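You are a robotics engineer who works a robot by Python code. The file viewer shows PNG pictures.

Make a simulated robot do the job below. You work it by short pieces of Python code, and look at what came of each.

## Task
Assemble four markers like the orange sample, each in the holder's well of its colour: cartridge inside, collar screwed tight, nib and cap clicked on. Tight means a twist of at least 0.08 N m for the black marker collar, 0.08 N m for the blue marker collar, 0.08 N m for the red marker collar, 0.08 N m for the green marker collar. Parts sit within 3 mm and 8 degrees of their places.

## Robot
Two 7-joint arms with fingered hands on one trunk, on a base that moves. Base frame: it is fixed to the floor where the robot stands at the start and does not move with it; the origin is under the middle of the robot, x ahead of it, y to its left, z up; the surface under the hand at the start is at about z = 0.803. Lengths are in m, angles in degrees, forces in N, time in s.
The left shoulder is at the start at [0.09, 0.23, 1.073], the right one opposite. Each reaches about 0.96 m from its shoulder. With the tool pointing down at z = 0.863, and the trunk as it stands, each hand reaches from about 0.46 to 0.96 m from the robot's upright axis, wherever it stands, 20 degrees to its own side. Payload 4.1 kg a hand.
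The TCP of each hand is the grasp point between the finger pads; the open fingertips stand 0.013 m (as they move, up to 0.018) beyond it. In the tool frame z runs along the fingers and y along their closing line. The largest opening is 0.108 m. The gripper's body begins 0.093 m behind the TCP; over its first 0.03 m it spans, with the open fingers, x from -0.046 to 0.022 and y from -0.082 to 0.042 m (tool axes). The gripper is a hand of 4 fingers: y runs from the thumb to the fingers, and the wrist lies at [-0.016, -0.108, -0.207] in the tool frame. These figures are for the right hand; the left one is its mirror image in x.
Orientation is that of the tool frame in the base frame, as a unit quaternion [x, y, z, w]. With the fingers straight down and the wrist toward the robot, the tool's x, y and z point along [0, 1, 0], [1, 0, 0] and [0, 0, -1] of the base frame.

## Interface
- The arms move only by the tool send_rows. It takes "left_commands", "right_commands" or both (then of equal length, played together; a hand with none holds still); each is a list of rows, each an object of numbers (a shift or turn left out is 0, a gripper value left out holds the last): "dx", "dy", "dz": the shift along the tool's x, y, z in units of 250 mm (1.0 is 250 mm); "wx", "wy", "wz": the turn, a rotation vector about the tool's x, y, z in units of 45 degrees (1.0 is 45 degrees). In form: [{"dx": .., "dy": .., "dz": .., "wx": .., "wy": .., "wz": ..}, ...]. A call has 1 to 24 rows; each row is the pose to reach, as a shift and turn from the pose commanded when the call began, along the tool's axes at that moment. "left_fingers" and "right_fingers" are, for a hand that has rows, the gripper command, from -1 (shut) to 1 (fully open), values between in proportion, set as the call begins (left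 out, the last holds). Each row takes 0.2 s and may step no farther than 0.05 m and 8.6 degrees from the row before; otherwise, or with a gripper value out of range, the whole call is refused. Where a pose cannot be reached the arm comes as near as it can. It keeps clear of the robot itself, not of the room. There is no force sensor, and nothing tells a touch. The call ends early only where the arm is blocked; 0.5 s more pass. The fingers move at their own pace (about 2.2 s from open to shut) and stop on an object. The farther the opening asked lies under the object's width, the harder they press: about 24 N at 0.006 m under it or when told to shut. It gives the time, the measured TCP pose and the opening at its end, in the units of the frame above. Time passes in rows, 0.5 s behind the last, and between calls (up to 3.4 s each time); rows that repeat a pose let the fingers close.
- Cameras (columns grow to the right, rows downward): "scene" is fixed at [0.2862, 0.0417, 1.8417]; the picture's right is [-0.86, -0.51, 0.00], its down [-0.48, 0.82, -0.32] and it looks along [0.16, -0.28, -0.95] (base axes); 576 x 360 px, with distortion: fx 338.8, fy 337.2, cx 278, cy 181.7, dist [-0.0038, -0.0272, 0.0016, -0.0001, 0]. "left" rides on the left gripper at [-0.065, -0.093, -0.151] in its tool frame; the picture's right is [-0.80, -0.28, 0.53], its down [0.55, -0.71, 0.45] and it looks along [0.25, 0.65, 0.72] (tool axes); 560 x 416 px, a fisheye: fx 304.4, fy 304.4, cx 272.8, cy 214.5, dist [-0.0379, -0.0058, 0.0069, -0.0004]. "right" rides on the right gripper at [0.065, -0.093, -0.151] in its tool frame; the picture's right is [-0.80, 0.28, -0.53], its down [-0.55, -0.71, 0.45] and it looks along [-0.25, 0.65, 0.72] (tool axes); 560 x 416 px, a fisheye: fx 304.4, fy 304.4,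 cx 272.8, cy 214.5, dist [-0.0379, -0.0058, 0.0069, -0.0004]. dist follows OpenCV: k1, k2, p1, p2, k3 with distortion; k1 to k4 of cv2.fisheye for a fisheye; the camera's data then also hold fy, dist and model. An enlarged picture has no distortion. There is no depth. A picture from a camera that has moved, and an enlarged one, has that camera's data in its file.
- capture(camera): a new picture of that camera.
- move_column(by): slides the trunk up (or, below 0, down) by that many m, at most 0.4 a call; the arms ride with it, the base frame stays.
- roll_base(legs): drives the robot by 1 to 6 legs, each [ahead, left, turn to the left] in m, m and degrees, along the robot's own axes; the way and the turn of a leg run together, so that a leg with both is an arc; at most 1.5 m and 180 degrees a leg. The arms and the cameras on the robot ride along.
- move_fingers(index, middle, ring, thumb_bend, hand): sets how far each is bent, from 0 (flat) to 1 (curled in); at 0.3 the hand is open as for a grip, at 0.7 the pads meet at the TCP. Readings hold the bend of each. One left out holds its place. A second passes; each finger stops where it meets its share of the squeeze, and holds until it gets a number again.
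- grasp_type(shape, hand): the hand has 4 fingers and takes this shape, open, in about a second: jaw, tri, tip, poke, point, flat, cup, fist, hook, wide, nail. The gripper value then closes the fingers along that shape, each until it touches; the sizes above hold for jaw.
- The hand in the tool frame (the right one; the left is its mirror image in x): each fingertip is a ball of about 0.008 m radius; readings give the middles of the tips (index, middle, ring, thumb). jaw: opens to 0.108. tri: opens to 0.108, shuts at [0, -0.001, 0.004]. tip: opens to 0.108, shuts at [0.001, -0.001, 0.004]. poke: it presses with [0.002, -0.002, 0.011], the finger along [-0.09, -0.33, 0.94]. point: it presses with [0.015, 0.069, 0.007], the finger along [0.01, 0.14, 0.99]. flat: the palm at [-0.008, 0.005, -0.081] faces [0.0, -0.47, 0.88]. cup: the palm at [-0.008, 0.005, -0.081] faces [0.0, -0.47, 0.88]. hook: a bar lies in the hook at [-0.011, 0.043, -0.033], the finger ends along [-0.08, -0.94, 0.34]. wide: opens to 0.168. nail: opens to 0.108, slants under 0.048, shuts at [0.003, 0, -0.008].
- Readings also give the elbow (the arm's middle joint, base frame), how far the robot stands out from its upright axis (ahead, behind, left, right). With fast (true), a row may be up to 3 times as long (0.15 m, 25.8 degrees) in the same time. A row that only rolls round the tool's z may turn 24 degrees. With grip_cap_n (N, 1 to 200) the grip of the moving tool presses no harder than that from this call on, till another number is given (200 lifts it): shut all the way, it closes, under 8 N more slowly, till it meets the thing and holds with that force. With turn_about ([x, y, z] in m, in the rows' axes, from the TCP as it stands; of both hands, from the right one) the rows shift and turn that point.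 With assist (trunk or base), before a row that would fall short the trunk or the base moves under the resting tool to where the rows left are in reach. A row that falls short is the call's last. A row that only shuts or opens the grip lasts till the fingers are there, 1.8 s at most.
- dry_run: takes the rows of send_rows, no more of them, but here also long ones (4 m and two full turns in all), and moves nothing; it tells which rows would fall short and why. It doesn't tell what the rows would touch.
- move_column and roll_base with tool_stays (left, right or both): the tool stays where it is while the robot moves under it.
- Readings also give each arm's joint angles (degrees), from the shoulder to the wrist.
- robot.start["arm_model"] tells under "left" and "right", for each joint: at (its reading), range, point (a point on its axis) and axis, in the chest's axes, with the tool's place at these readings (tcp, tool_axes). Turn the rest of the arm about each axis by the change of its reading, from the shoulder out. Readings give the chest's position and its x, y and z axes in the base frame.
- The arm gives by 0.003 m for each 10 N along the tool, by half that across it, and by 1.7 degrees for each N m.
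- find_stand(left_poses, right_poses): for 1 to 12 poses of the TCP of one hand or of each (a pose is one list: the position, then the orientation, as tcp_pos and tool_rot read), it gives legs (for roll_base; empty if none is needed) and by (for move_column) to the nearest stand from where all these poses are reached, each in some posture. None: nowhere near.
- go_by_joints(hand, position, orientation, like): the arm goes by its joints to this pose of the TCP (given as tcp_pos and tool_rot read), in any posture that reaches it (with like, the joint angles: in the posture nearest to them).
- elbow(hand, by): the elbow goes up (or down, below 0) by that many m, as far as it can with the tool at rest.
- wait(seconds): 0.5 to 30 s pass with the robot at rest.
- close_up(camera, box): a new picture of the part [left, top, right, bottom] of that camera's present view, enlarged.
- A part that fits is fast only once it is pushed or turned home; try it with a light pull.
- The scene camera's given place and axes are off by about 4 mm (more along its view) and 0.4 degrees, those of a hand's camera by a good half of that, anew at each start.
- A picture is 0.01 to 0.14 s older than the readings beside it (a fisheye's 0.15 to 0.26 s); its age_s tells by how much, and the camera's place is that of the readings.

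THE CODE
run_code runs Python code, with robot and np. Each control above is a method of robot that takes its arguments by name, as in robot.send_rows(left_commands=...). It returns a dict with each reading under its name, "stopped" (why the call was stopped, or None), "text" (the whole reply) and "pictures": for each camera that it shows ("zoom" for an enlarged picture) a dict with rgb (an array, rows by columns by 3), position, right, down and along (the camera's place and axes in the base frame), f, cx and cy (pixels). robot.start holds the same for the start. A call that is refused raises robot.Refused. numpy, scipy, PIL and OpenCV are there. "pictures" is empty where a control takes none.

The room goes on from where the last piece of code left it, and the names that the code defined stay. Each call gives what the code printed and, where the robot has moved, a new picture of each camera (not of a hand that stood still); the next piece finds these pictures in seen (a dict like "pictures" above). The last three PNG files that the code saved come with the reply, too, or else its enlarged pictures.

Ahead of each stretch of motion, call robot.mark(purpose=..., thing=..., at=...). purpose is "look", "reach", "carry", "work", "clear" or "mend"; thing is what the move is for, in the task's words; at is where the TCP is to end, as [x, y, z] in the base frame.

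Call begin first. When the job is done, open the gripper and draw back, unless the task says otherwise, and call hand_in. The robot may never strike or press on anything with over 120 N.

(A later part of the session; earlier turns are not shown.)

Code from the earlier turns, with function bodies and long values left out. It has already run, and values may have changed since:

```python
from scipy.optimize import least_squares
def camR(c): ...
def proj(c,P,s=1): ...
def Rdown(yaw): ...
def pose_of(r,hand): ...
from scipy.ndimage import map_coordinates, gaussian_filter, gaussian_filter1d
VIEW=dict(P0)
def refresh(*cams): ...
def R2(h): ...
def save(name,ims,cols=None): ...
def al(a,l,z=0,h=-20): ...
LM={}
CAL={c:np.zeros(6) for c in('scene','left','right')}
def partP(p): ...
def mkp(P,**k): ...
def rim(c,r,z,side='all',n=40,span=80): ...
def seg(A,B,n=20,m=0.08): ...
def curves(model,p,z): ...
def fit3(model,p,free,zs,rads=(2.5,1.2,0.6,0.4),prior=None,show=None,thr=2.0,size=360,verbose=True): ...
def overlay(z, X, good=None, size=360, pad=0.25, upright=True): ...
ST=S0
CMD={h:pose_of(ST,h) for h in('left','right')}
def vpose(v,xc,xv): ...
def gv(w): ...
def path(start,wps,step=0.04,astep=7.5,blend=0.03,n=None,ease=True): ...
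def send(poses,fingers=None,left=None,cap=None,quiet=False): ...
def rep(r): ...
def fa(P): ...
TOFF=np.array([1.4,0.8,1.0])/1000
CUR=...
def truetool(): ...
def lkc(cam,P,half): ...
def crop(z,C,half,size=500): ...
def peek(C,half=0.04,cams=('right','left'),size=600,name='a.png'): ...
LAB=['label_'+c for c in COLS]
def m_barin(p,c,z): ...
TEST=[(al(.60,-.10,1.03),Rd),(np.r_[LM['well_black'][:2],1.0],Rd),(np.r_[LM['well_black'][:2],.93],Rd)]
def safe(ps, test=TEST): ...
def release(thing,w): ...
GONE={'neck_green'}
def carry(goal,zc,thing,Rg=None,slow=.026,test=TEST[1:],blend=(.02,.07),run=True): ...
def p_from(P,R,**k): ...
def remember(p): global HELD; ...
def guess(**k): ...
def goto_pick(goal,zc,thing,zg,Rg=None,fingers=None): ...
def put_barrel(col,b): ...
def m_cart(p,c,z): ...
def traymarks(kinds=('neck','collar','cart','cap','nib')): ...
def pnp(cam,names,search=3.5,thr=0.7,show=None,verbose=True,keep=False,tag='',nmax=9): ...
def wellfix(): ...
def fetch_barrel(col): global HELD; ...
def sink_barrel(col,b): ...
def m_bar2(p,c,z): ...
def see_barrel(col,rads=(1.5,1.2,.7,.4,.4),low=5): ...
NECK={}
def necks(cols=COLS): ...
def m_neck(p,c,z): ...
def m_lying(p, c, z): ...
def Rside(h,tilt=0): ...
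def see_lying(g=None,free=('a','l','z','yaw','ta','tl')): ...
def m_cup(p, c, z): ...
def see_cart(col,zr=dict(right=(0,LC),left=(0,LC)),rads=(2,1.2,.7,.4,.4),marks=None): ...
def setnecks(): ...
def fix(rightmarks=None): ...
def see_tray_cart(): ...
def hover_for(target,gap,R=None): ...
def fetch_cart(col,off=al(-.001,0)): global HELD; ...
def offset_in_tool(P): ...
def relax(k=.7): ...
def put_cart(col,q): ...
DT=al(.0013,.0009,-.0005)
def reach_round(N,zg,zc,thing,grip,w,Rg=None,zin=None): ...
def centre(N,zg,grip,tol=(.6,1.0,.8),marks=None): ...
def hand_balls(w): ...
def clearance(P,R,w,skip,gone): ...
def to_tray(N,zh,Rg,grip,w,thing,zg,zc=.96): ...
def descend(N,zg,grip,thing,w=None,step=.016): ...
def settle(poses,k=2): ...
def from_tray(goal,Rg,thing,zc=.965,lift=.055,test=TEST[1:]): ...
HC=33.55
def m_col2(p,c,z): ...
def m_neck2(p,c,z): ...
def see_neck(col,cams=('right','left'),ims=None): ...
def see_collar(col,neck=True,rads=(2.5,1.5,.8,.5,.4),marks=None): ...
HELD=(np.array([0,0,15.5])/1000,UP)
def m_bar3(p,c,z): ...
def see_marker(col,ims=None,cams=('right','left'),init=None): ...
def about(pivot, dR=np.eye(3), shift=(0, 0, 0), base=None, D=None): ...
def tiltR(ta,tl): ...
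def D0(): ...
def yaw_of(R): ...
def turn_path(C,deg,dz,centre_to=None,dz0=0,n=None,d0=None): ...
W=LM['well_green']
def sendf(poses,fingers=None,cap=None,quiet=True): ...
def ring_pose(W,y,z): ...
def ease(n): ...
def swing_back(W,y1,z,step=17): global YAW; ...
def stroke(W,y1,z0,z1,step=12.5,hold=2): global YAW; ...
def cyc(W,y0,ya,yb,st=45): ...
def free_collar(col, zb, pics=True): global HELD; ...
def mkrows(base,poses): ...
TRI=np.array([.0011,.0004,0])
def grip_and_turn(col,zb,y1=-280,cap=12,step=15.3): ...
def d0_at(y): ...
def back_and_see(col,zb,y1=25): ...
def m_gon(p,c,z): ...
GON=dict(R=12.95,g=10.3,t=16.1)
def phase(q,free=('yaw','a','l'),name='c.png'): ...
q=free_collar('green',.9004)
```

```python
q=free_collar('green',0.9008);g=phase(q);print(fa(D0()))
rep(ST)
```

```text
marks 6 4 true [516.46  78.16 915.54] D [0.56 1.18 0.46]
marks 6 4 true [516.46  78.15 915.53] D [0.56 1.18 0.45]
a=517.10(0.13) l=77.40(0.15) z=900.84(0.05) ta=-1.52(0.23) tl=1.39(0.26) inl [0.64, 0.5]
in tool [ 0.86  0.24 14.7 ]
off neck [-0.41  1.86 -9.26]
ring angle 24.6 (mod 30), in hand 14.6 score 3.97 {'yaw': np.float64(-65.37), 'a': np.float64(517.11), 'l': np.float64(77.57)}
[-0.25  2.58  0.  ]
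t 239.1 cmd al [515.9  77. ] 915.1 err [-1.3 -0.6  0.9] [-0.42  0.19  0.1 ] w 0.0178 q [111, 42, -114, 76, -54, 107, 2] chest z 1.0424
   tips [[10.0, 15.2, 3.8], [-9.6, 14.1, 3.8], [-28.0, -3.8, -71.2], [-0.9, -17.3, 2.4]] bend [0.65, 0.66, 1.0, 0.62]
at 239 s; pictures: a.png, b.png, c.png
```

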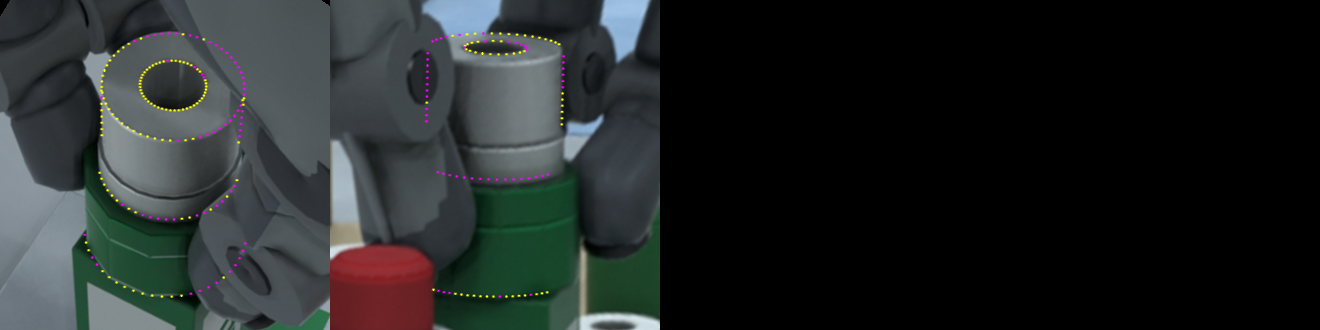

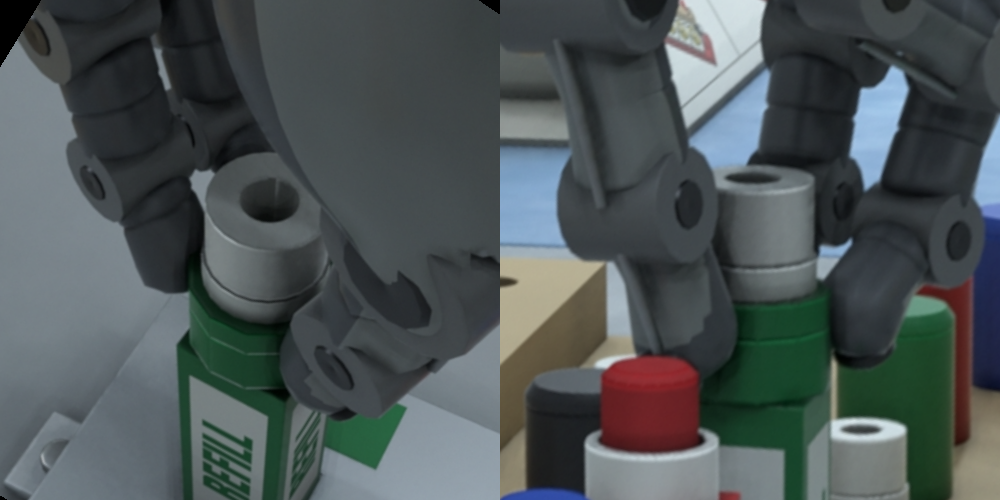

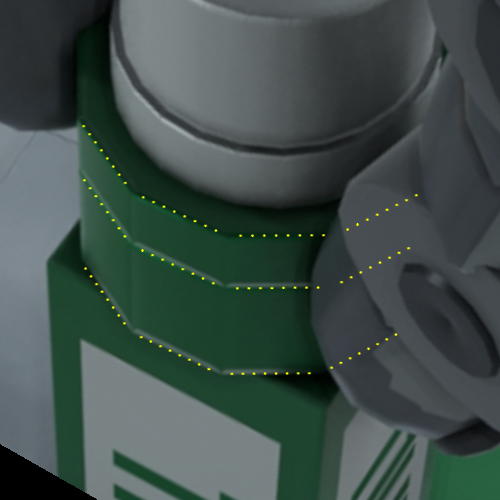

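```python
robot.mark(purpose="work",thing="green marker collar",at=[W[0],W[1],.915])
z0=CMD['right'][0][2]
r=stroke(W,-190,z0,z0-.0002,step=12)
q=free_collar('green',0.9005);g=phase(q);print(fa(D0()))
```

```text
t 241.2 cmd al [517.9  77.3] 914.9 err [-0.4 -0.9  0.5] [ 0.03  0.32 -0.07] w 0.0185 q [106, 49, -116, 73, -32, 98, 39] chest z 1.0423
   tips [[9.2, 11.4, 3.4], [-8.8, 16.9, 4.4], [-28.0, -3.8, -71.2], [-0.9, -17.3, 2.4]] bend [0.68, 0.63, 1.0, 0.62]
marks 2 4 true [517.98  76.32 913.26] D [ 0.08 -1.02 -1.63]
marks 2 4 true [517.98  76.31 913.26] D [ 0.08 -1.02 -1.63]
a=518.93(0.20) l=76.02(0.17) z=899.78(0.05) ta=-0.46(0.41) tl=0.88(0.33) inl [0.2, 0.56]
in tool [ 0.45 -0.97 13.47]
off neck [  1.41   0.48 -10.32]
ring angle 17.5 (mod 30), in hand 27.6 score 1.98 {'yaw': np.float64(-102.5), 'a': np.float64(518.93), 'l': np.float64(75.87)}
[0.63 0.49 0.  ]
at 241 s; pictures: scene, right, a.png, b.png, c.png
```

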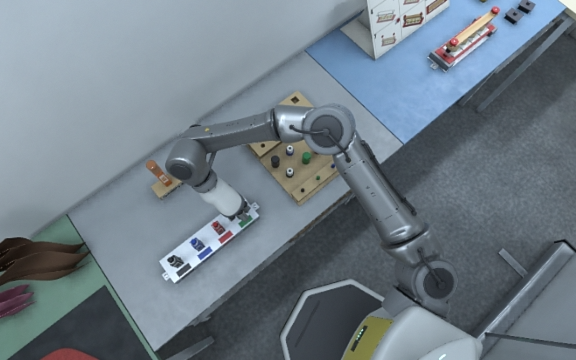

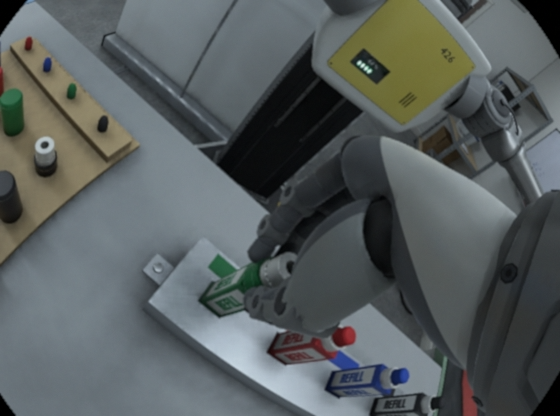

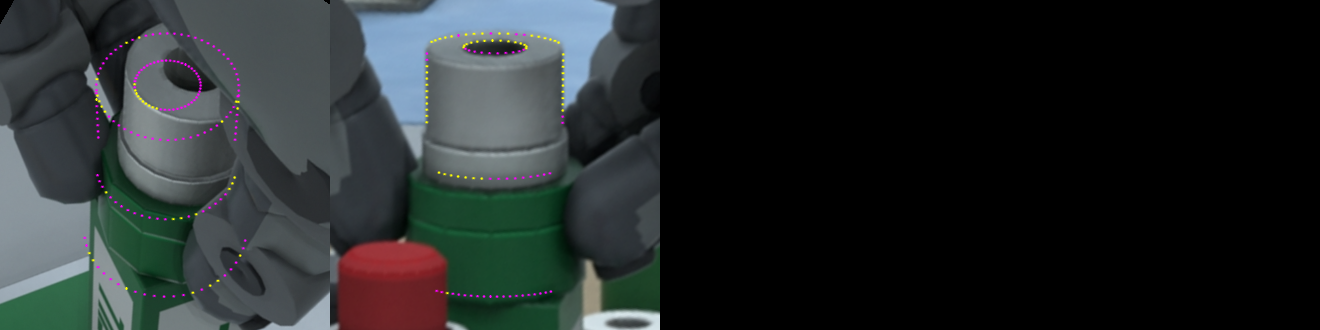

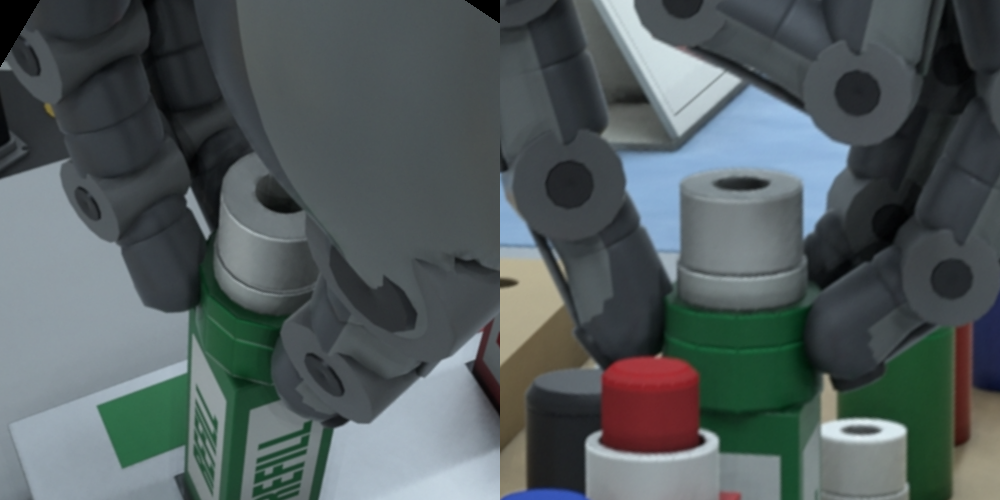

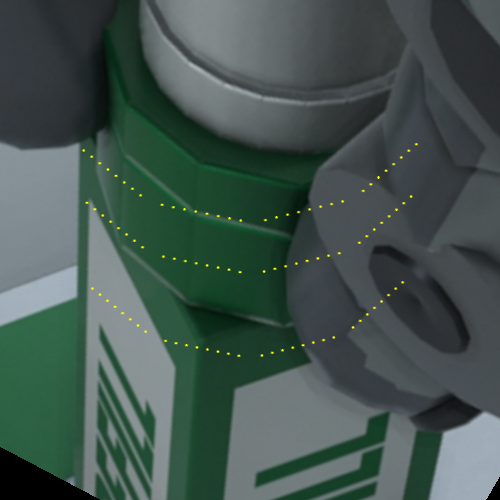

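```python
print(GON,LAB)
ims=[]
z=lkc('left',np.r_[W[:2],.908],.02)
save('a.png',[crop(z,np.r_[W[:2],.906],.018,700)])
```

```text
{'R': 12.95, 'g': 10.3, 't': 16.1} ['label_green', 'label_red', 'label_blue', 'label_black']
at 241 s; pictures: a.png
```

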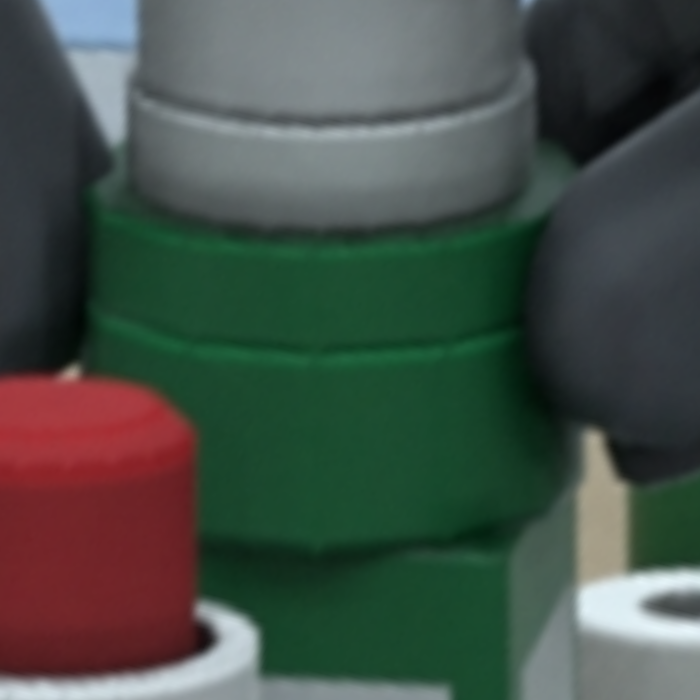

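```python
def ring_right(q0,rng=3,name='c.png'):
    z=lkc('right',partP(q0)+[0,0,.012],.03);best=None
    mod=lambda p,c,z:[rim(c,4.5,HC,'all',25),rim(c,9.7,HC,'front',30),rim(c,10.3,16.6,'front',25,75),rim(c,10.3,21.2,'front',25,75)][:3]
    for da in(-rng,0,rng):
        for dl in(-rng,0,rng):
            g=fit3(mod,dict(q0,a=q0['a']+da,l=q0['l']+dl),['a','l','ta','tl'],[z],rads=(2,1.2,.6,.4),verbose=False,prior=dict(ta=2,tl=2))
            if best is None or g['inl'][0]>best['inl'][0]: best=g
    print({k:round(best[k],2) for k in('a','l','z','ta','tl')},best['inl'])
    return phase(best,name=name)
g=ring_right(dict(q,z=900.3,ta=0,tl=0))
```

```text
{'a': np.float64(518.75), 'l': np.float64(78.63), 'z': 900.3, 'ta': np.float64(-1.5), 'tl': np.float64(4.42)} [0.5428571428571428]
ring angle 15.9 (mod 30), in hand 26.0 score 3.74 {'yaw': np.float64(-134.11), 'a': np.float64(518.53), 'l': np.float64(78.83)}
at 241 s; pictures: c.png
```

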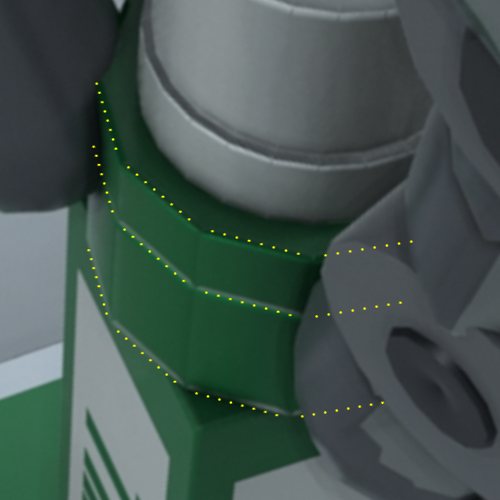

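```python
def in_hand(r=None):
    T=np.array((r or ST)['right_fingertips'])[[0,1,3],:2]*1000
    s=least_squares(lambda x:np.linalg.norm(T-x[:2],axis=1)-x[2],[0,0,17.5]);return s.x
def ring_now(zb,name='c.png'):
    refresh('right');c=VIEW['right'];v=dict(cam='right',pos=np.array(c['position']),R=camR(c),tcp=pose_of(ST,'right'),tag='')
    CUR['right']=vpose(v,CAL['right'],np.zeros(6));Pt,Rt=truetool();x=in_hand();print('in hand',np.round(x,1))
    C=Pt+Rt@np.r_[x[:2]/1000,0];return ring_right(mkp(np.r_[C[:2],zb]),rng=1.5,name=name)
g=ring_now(.9003,'b.png')
z0=CMD['right'][0][2]
ps=[ring_pose(W,y,z0) for y in(-194,-200,-205,-205,-205)]
r=send(ps);YAW=-205
g=ring_now(.9003)
save('a.png',[crop(lkc('left',np.r_[W[:2],.908],.02),np.r_[W[:2],.906],.018,700)])
```

```text
in hand [-4.1 -0.  17.6]
{'a': np.float64(516.21), 'l': np.float64(78.3), 'z': np.float64(900.3), 'ta': np.float64(-1.41), 'tl': np.float64(4.49)} [0.6285714285714286]
ring angle 16.2 (mod 30), in hand 26.3 score 3.82 {'yaw': np.float64(-133.83), 'a': np.float64(516.17), 'l': np.float64(78.39)}
t 242.7 cmd al [518.5  77.2] 914.9 err [-0.7 -1.   0.3] [0.07 0.32 0.25] w 0.0177 q [106, 52, -116, 75, -28, 91, 50] chest z 1.0428
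   tips [[9.2, 10.5, 3.0], [-8.8, 16.9, 4.4], [-28.0, -3.8, -71.2], [0.0, -16.7, 1.7]] bend [0.7, 0.63, 1.0, 0.62]
in hand [-4.7  0.  17.4]
{'a': np.float64(517.72), 'l': np.float64(80.63), 'z': np.float64(900.3), 'ta': np.float64(0.92), 'tl': np.float64(4.58)} [0.47619047619047616]
ring angle 16.5 (mod 30), in hand 11.4 score 3.32 {'yaw': np.float64(-133.48), 'a': np.float64(517.91), 'l': np.float64(80.38)}
at 243 s; pictures: scene, right, b.png, c.png, a.png
```

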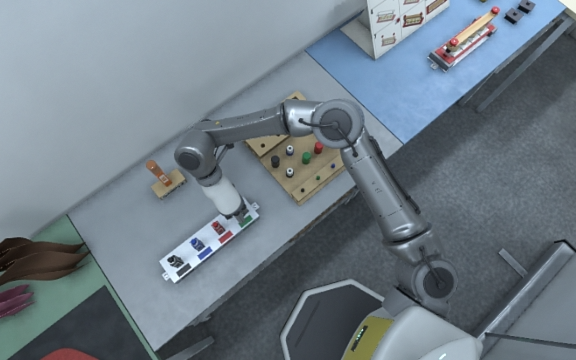

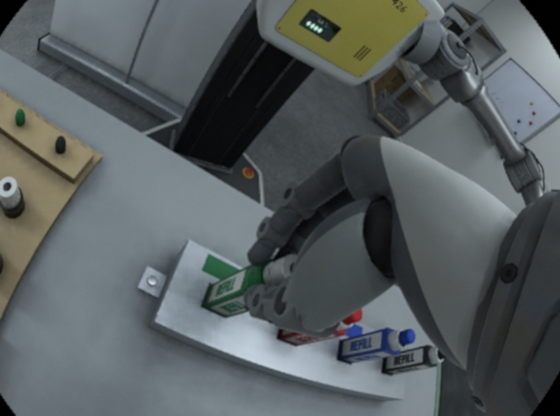

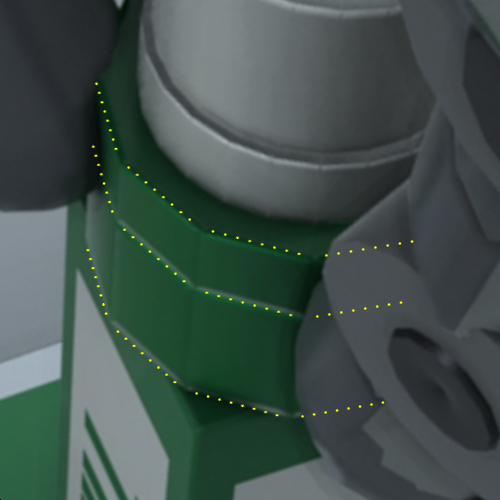

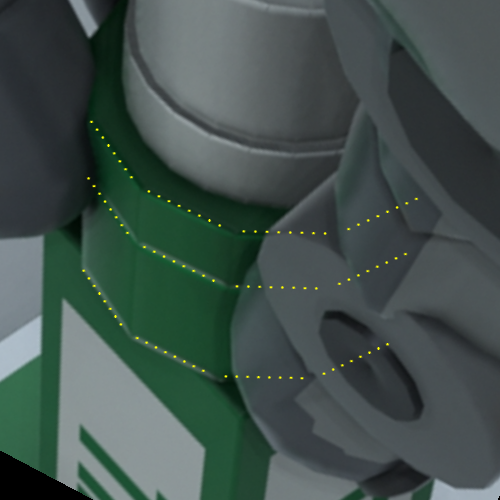

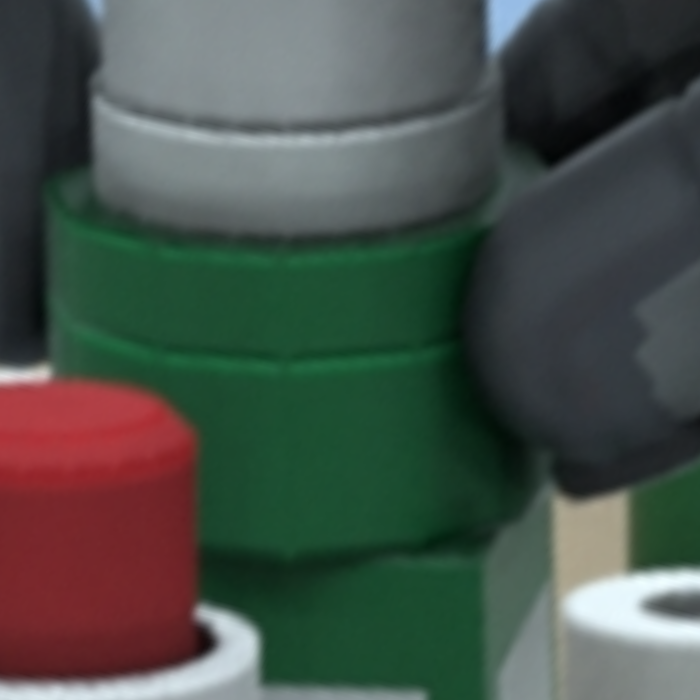

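```python
def leave_to_tray(N,zh,yg,grip,w,thing,zg,zc=.965,rise=.04,old=None,wopen=.042,astep=12,run=True):
    global YAW
    Rg=Rdown(yg);goal=np.r_[N[:2],zh]-Rg@grip-DT;P,R=CMD['right'];y0=YAW
    f=float(np.clip(((P[:2]@R2(-20))[1]-.02)/((P[:2]-goal[:2])@R2(-20))[1],.3,.8));V=P+(goal-P)*f;V[2]=zc
    d=yg-y0;y1=y0+np.clip(d*.2,-40,40);y2=y1+(yg-y1)*f
    wp=[(np.r_[P[:2],max(P[2]+rise,zc-.005)],Rdown(y1)),(V,Rdown(y2)),(goal+[0,0,.03],Rg),(goal,Rg)]
    ps=settle(path((P,R),wp,step=.045,astep=astep,blend=[.012,.04,.025]))
    assert len(ps)<=24,len(ps)
    assert safe(ps,[(np.r_[goal[:2],zg],Rg),(np.r_[goal[:2],.96],Rg)]+TEST)
    if not run: return ps
    if old: release(old,wopen)
    robot.mark(purpose="reach",thing=thing,at=[goal[0],goal[1],zg])
    r=sendf(ps,gv(w),quiet=False);YAW=yg;return r
N=LM['collar_red']
for y in(-100,-85,-70,-50,-20): print(y,clearance(np.r_[N[:2],.8225]-Rdown(y)@TRI,Rdown(y),.034,'collar_red',GONE))
ps=leave_to_tray(N,.868,-85,TRI,.034,'red marker collar',.8225,run=False)
for P_,R_ in ps: print(fa(P_),round(yaw_of(R_)))
```

```text
-100 (np.float64(19.84537621810541), 'step')
-85 (np.float64(15.767232497743496), 'step')
-70 (np.float64(12.768491396723228), 'step')
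-50 (np.float64(10.74410003701415), 'step')
-20 (np.float64(12.225788932624603), 'step')
[518.51  77.2  926.89] 161
[518.51  77.17 949.03] 173
[522.47  55.24 960.93] -176
[530.21  12.42 962.73] -165
[537.94 -30.42 963.12] -157
[544.68 -67.7  958.42] -148
[ 551.18 -103.72  950.04] -137
[ 558.71 -145.43  940.03] -127
[ 566.25 -187.14  930.01] -117
[ 573.78 -228.85  919.99] -107
[ 581.31 -270.57  909.97] -97
[ 586.64 -300.08  902.64] -86
[ 589.94 -318.31  883.74] -85
[ 589.94 -318.31  868.9 ] -85
[ 589.94 -318.31  868.5 ] -85
[ 589.94 -318.31  868.5 ] -85
at 243 s; pictures: scene
```

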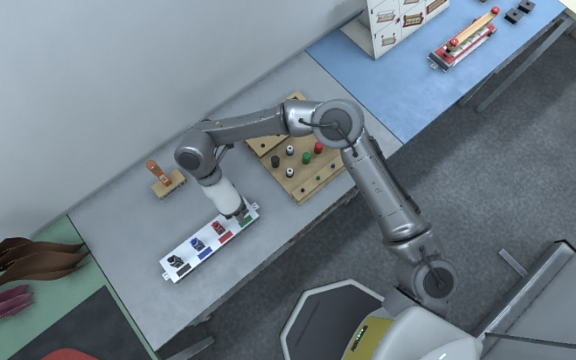

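```python
r=leave_to_tray(N,.868,-85,TRI,.034,'red marker collar',.8225,zc=.973,old='green marker collar')
Pt,Rt=fix(traymarks());print('off grip',np.round(Rt.T@(np.r_[N[:2],Pt[2]]-Pt)*1000-TRI*1000,2))
ims=[];zs=[lkc('left',np.r_[W[:2],.916],.03)]
qg=fit3(m_col2,mkp(np.r_[W[:2],.9002]),['a','z','ta'],zs,show=ims,size=500)
ims.append(crop(lkc('left',np.r_[W[:2],.908],.02),np.r_[W[:2],.906],.018,500));ims.append(crop(lkc('right',N,.06),N,.05,500));save('a.png',ims)
```

```text
t 247.5 cmd al [ 589.9 -318.3] 868.5 err [-1.  -1.6  0. ] [ 0.12 -0.22 -0.07] w 0.0355 q [114, 96, -124, 102, -107, 83, -69] chest z 1.0424
   tips [[10.5, 24.8, 4.5], [-8.4, 23.3, 3.7], [-27.1, -7.7, -59.4], [-2.8, -25.2, 2.9]] bend [0.58, 0.58, 0.95, 0.57]
marks 5 4 true [ 588.75 -318.4   870.51] D [-1.19 -0.09  2.01]
off grip [ 2.67  0.15 -0.01]
a=518.07(0.23) z=900.70(0.04) ta=-0.05(0.47) inl [0.76]
at 248 s; pictures: scene, right, a.png
```

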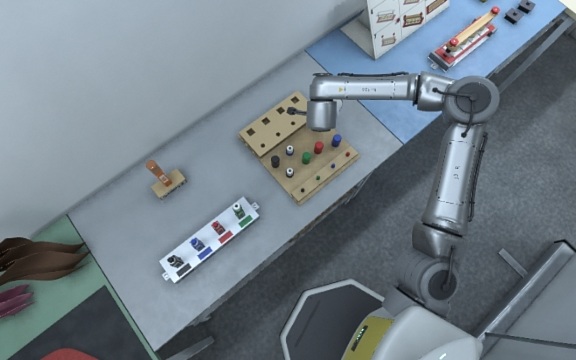

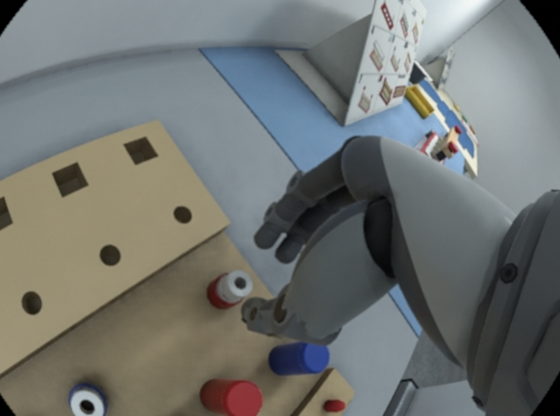

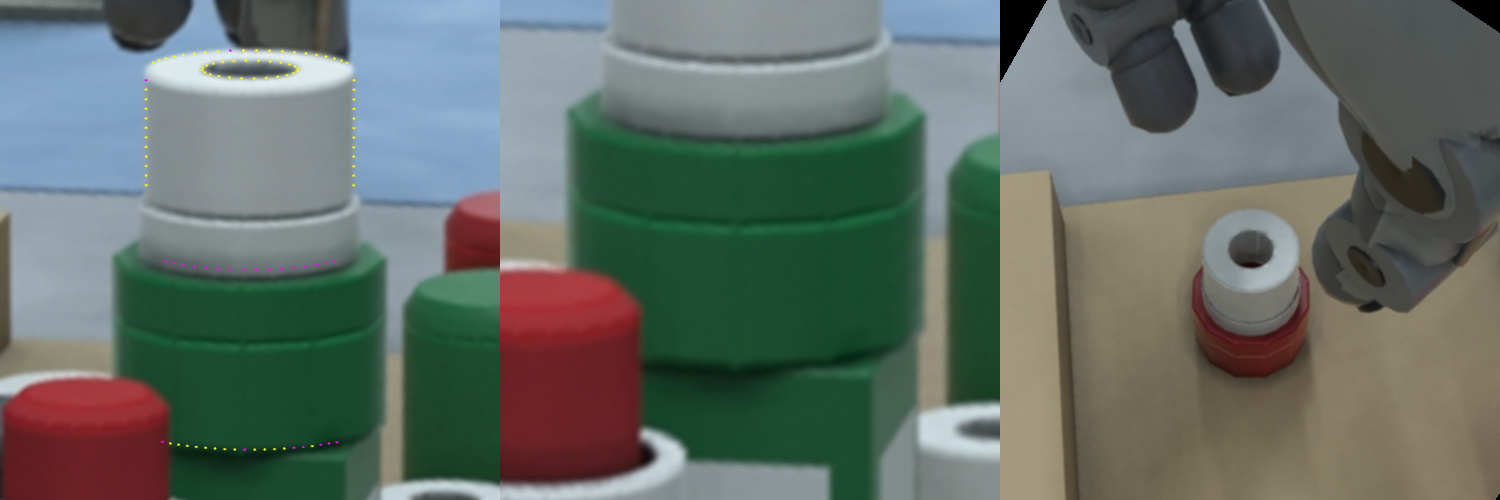

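```python
r=descend(N,.8232,TRI,'red marker collar')
Pt,Rt=fix(traymarks());print('off grip',np.round(Rt.T@(np.r_[N[:2],.8225]-Pt)*1000-TRI*1000,2));rep(r)
peek(N-[0,0,.015],.04)
```

```text
marks 4 4 true [ 593.33 -316.5   821.29] D [0.91 0.82 0.1 ]
off grip [-2.28 -0.06 -1.21]
t 249.3 cmd al [ 592.4 -317.3] 821.2 err [-0.3 -1.3 -0.1] [ 0.12 -0.22 -0.07] w 0.0355 q [104, 93, -121, 102, -110, 78, -65] chest z 1.0453
   tips [[10.5, 24.8, 4.5], [-8.4, 23.3, 3.7], [-27.1, -7.7, -59.4], [-2.8, -25.2, 2.9]] bend [0.58, 0.58, 0.95, 0.57]
at 249 s; pictures: scene, right, a.png
```

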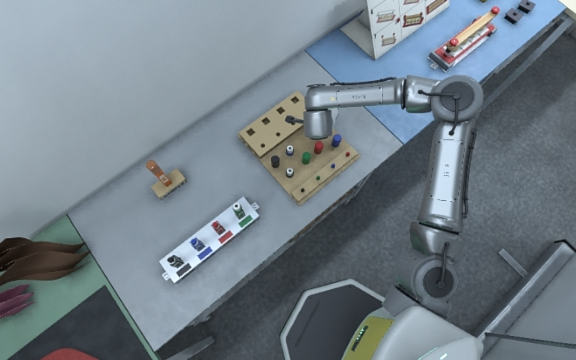

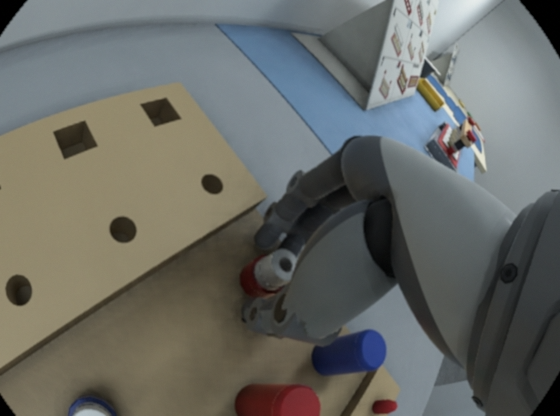

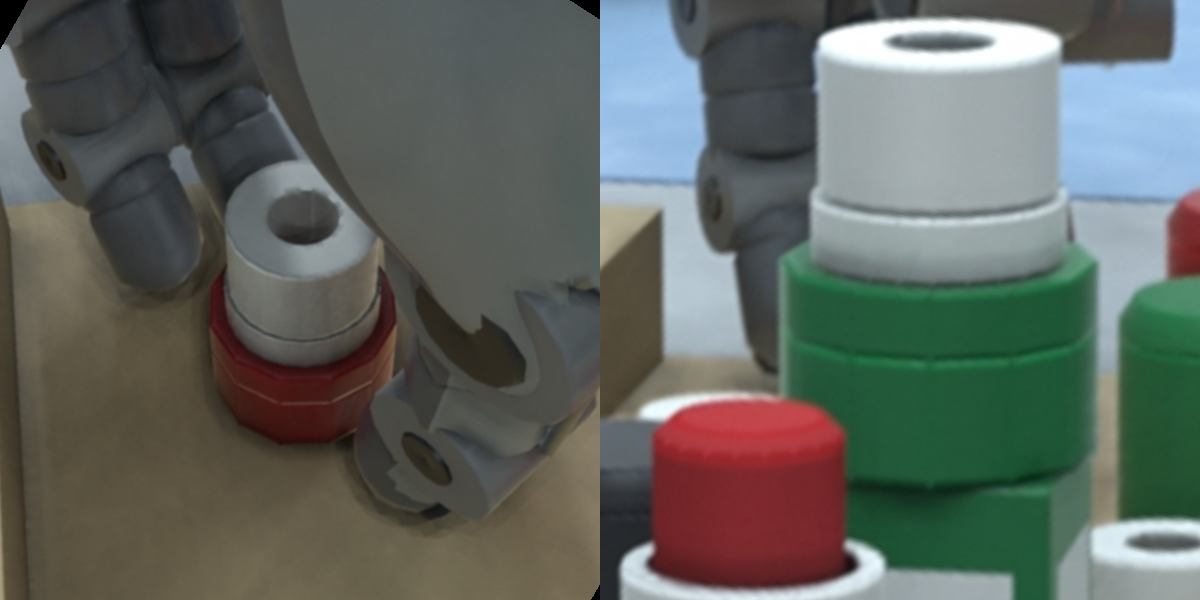

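```python
P,R=CMD['right'];e=np.array([-1.9,0,-1.0])/1000
r=send([(P+R@e,R)]*4,-1,cap=12);print(in_hand());GONE.add('collar_red');col='red';thing='red marker collar'
Pt,Rt=fix(traymarks());ims=[]
zs=[lkc('right',N-[0,0,.016],.032)]
q=fit3(m_col2,mkp(np.r_[N[:2],.8063]),['a','l','ta','tl'],zs,show=ims,size=450,prior=dict(ta=2,tl=2));remember(q);save('a.png',ims)
```

```text
t 250.6 cmd al [ 590.7 -318.1] 822.2 err [ 0.2 -0.3 -1. ] [ 0.12 -0.22 -0.07] w 0.021 q [104, 93, -121, 102, -110, 79, -65] chest z 1.0453
   tips [[9.3, 16.7, 3.8], [-10.1, 14.0, 3.5], [-26.9, -7.4, -60.3], [-1.1, -19.7, 3.4]] bend [0.63, 0.64, 0.95, 0.61]
[ 1.8559 -0.8588 19.0716]
marks 2 4 true [ 590.97 -317.35  821.49] D [ 0.26  0.78 -0.7 ]
a=591.27(0.13) l=-316.29(0.15) ta=-0.17(0.24) tl=-0.09(0.26) inl [0.61]
in tool [ 0.71 -0.85 15.19]
at 251 s; pictures: scene, right, a.png
```

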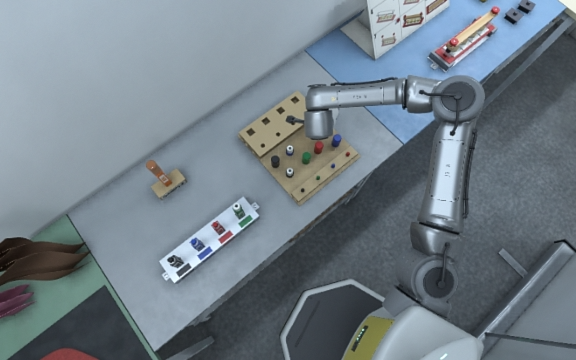

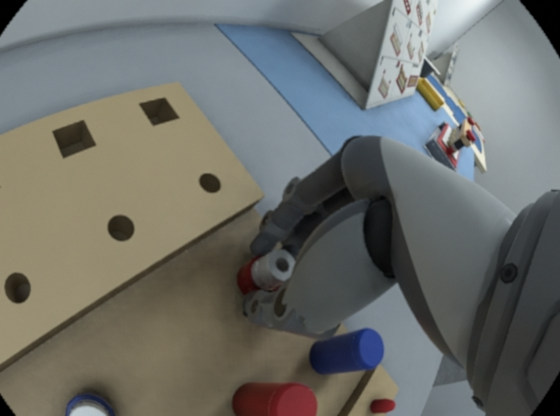

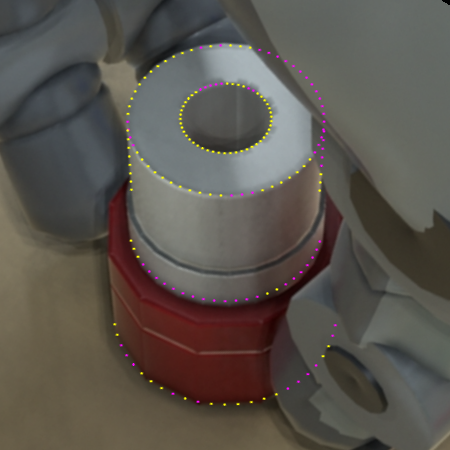

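```python
c=robot.capture(camera='right');print({k:v for k,v in c.items() if k.startswith('right') or k=='time'})
```

```text
{}
at 251 s; pictures: none, as the robot has not moved
```

```python
W=LM['well_red'];ims=[];qn=fit3(m_neck2,mkp(NECK['red']),['a'],[lkc('left',NECK['red'],.025)]);NECK['red']=partP(qn);print(fa(NECK['red']-W))
Rg=Rdown(0);goal=np.r_[NECK['red'][:2],.9245]-Rg@(HELD[0]+np.r_[TOFF[:2],0])-d0_at(0)
r=from_tray(goal,Rg,thing,zc=.968);YAW=0;print(in_hand())
q=see_collar('red')
```

```text
a=518.35(0.06) inl [0.32]
[ 0.58  0.32 74.48]
t 254.9 cmd al [518.9 149.1] 939.7 err [-0.8 -0.6 -1.5] [-0.16  0.    0.  ] w 0.0177 q [115, 59, -100, 108, -101, 63, -101] chest z 1.0428
   tips [[10.7, 15.9, 3.9], [-10.2, 14.6, 4.1], [-27.5, -5.3, -71.1], [-0.9, -18.6, 3.1]] bend [0.64, 0.66, 1.0, 0.62]
[ 1.2053 -0.1077 18.6117]
marks 5 4 true [518.29 149.9  938.66] D [-0.64  0.77 -1.03]
a=517.85(0.13) l=150.70(0.13) z=923.63(0.05) ta=0.96(0.27) tl=1.16(0.25) inl [0.55, 0.59]
in tool [ 0.9  -0.14 15.03]
a=518.28(0.05) l=151.12(0.06) inl [0.6, 0.37]
neck off well [ 0.51  0.43 74.48]
off neck [-0.43 -0.42 13.51]
at 255 s; pictures: scene, right, a.png, b.png
```

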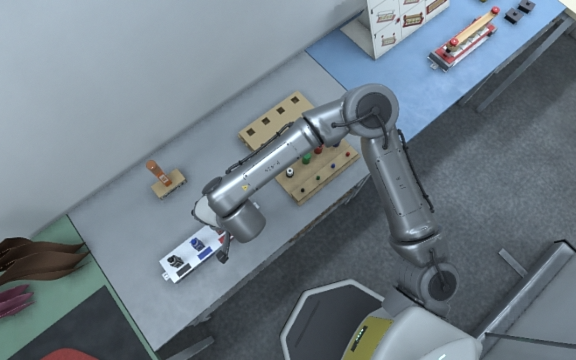

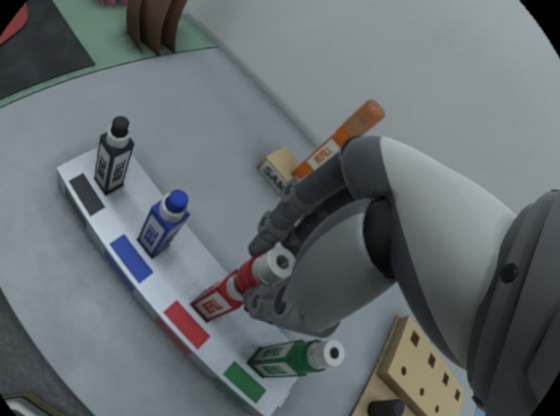

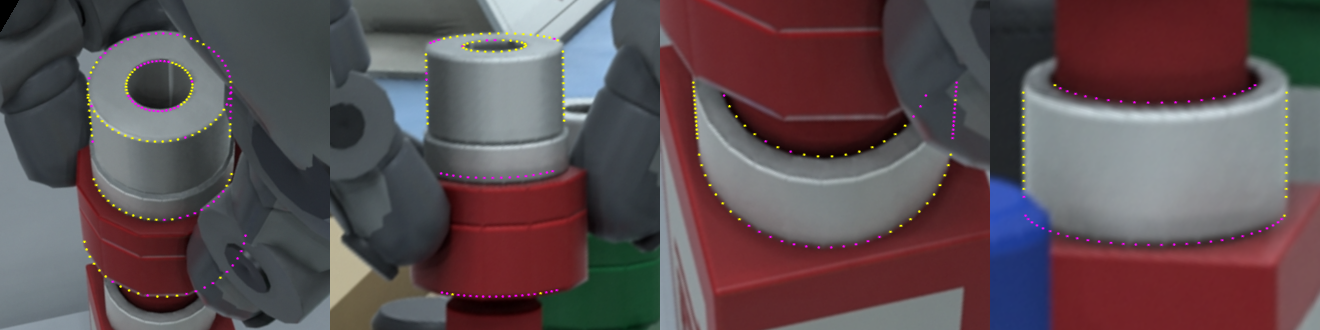

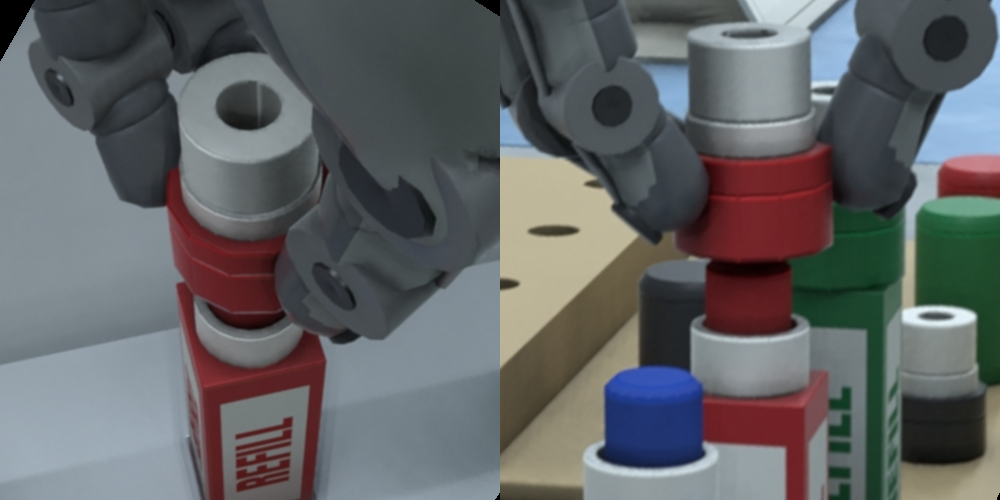

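```python
def part_to(p,target,ta=0,tl=0,base=None):
    # commanded pose that puts the held part's origin at target with this lean; its turn about the vertical stays
    Pt,Rt,Pc,Rc=base or (*truetool(),*CMD['right']);dR=tiltR(ta,tl)@tiltR(p['ta'],p['tl']).T
    return Pc+np.array(target)+dR@(Pt-partP(p))-Pt,dR@Rc
def hook(p,Nk,off,dz,tilt,u=(0,1)):
    u=np.array(u,float);return part_to(p,Nk+al(u[0]*off/1000,u[1]*off/1000,dz/1000),tilt*u[0],tilt*u[1])
robot.mark(purpose="carry",thing=thing,at=[W[0],W[1],.921])
Nk=NECK['red'];ps=[hook(q,Nk,*k) for k in[(0,11,0),(.2,7,1.5),(.6,4,3.5),(1,2.2,5),(1,2,5),(1,2,5)]]
r=send(ps);q=see_collar('red')
```

```text
t 256.6 cmd al [519.1 151.6] 928.2 err [-1.8  0.4 -0.6] [ 0.13  0.16 -0.05] w 0.0175 q [115, 56, -101, 107, -102, 65, -101] chest z 1.0428
   tips [[10.7, 15.9, 3.9], [-10.2, 14.6, 4.1], [-27.5, -5.3, -71.1], [-0.9, -18.6, 3.1]] bend [0.64, 0.66, 1.0, 0.62]
marks 5 4 true [518.59 153.33 927.83] D [-0.51  1.78 -0.37]
a=518.85(0.14) l=153.29(0.13) z=912.70(0.04) ta=-0.48(0.26) tl=4.40(0.24) inl [0.62, 0.64]
in tool [ 0.88  0.34 15.1 ]
a=518.31(0.06) l=150.92(0.09) inl [0.36, 0.37]
neck off well [ 0.55  0.23 74.48]
off neck [0.53 2.37 2.58]
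at 257 s; pictures: scene, right, a.png, b.png
```

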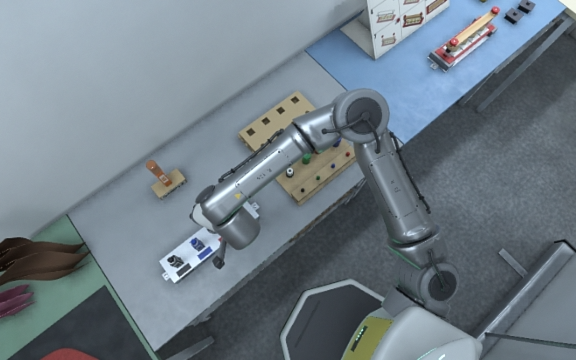

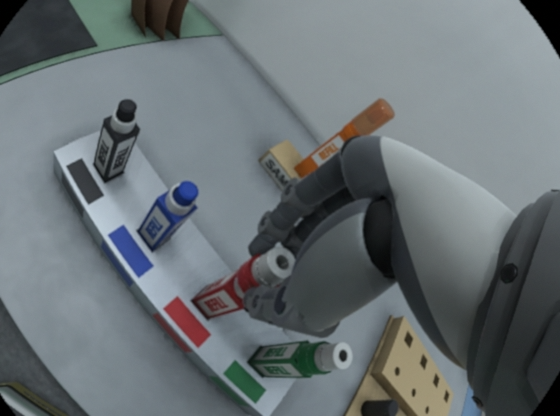

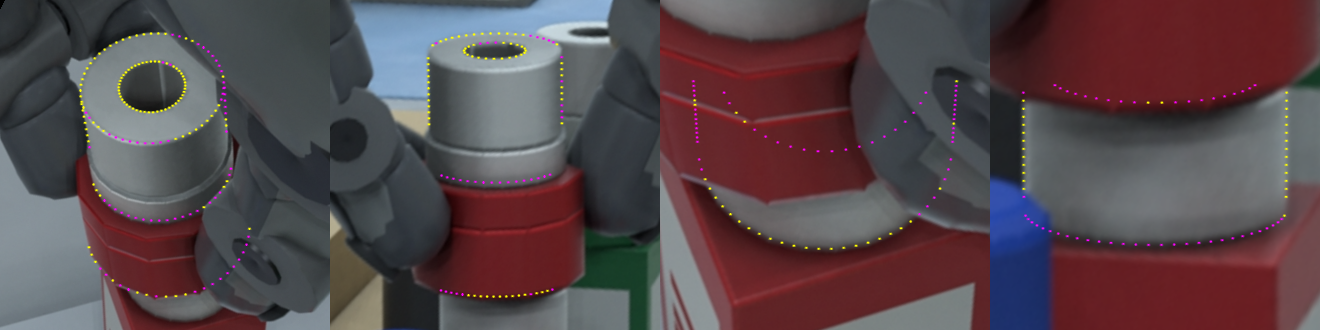

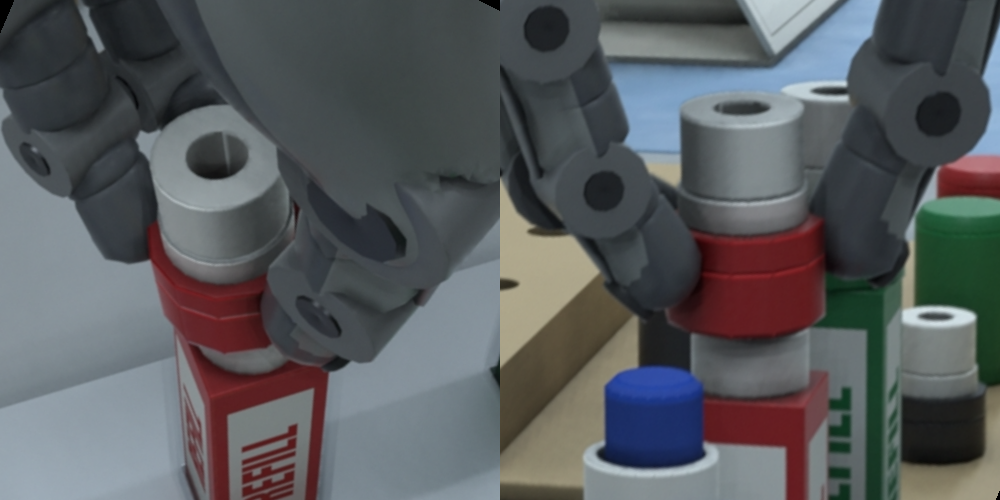

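```python
ps=[hook(q,Nk,*k) for k in[(1.6,1.0,5.2),(1.2,.3,5.5),(1.2,.3,5.5)]]
r=send(ps);q=see_collar('red')
```

```text
t 257.7 cmd al [518.7 150.9] 925.9 err [-0.1  0.6  0.5] [-0.22 -0.11 -0.12] w 0.0175 q [115, 55, -101, 106, -101, 66, -102] chest z 1.0428
   tips [[10.4, 15.0, 4.4], [-10.2, 14.6, 4.1], [-27.5, -5.3, -71.1], [-0.9, -18.6, 3.1]] bend [0.64, 0.66, 1.0, 0.62]
marks 5 4 true [518.88 152.79 925.71] D [ 0.22  1.91 -0.21]
a=519.01(0.14) l=152.45(0.15) z=910.72(0.05) ta=-0.41(0.27) tl=5.60(0.27) inl [0.61, 0.67]
in tool [ 0.91  0.31 14.96]
a=518.31(0.06) l=150.90(0.11) inl [0.33, 0.27]
neck off well [ 0.54  0.21 74.48]
off neck [0.7  1.55 0.6 ]
at 258 s; pictures: scene, a.png, b.png
```

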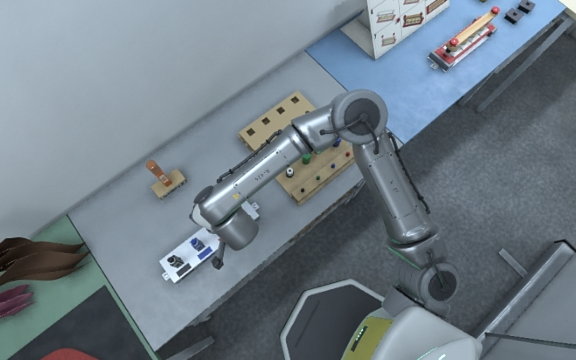

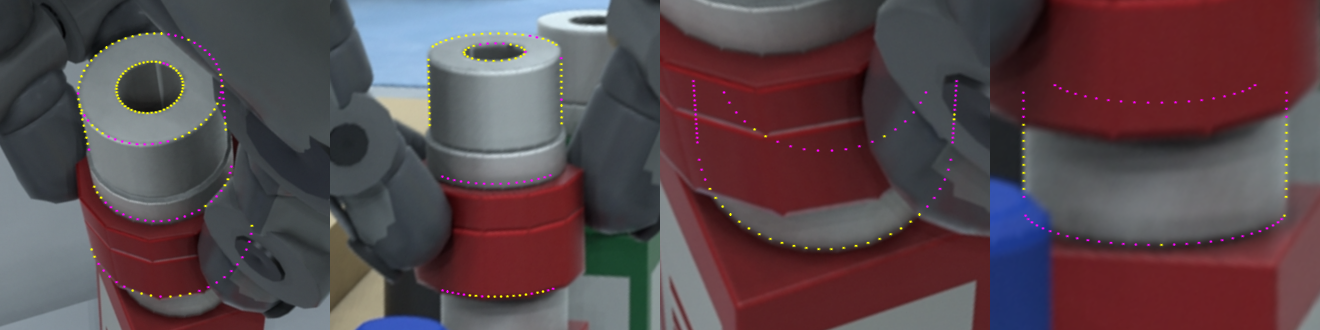

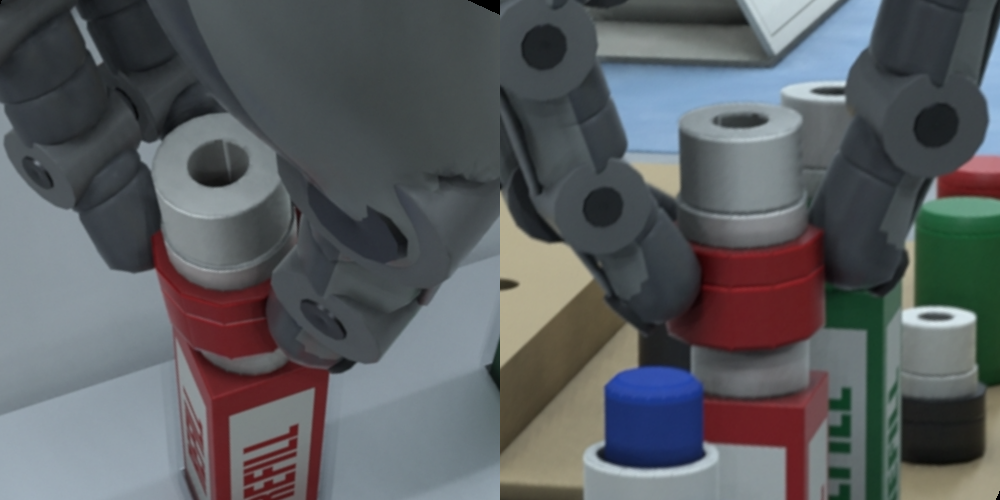

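```python
Nq=Nk+al(-.0002,0)
ps=[hook(q,Nq,*k) for k in[(1.0,.15,5.6),(0,.1,5.6),(-1.2,0,5.5),(-1.4,-.8,4.6),(-1.3,-2,3),(-.8,-3.2,1.2),(-.4,-3.9,0),(-.4,-3.9,0),(-.4,-3.9,0)]]
r=send(ps);q=see_collar('red',neck=False);b,top=see_marker('red')
```

```text
t 260.0 cmd al [517.8 147.7] 921.4 err [-1.7  1.7  0.7] [-0.19  0.22 -0.04] w 0.0175 q [113, 58, -100, 109, -104, 62, -99] chest z 1.0428
   tips [[10.4, 15.0, 4.4], [-10.2, 14.6, 4.1], [-27.5, -5.3, -71.1], [-0.9, -18.6, 3.1]] bend [0.64, 0.66, 1.0, 0.62]
marks 5 4 true [517.28 149.8  921.32] D [-0.56  2.12 -0.06]
a=516.96(0.14) l=150.88(0.12) z=906.61(0.04) ta=0.17(0.27) tl=0.29(0.22) inl [0.65, 0.71]
in tool [ 1.    0.04 14.72]
off neck [-1.35 -0.02 -3.51]
a=517.25(0.12) l=149.97(0.15) z=808.27(0.08) ta=-0.09(0.11) tl=0.45(0.15) yaw=-20.38(0.15) inl [0.98, 0.54]
neck top [517.1  150.77 910.37] off well [-0.67  0.08 74.73]
at 260 s; pictures: scene, right, a.png, b.png
```

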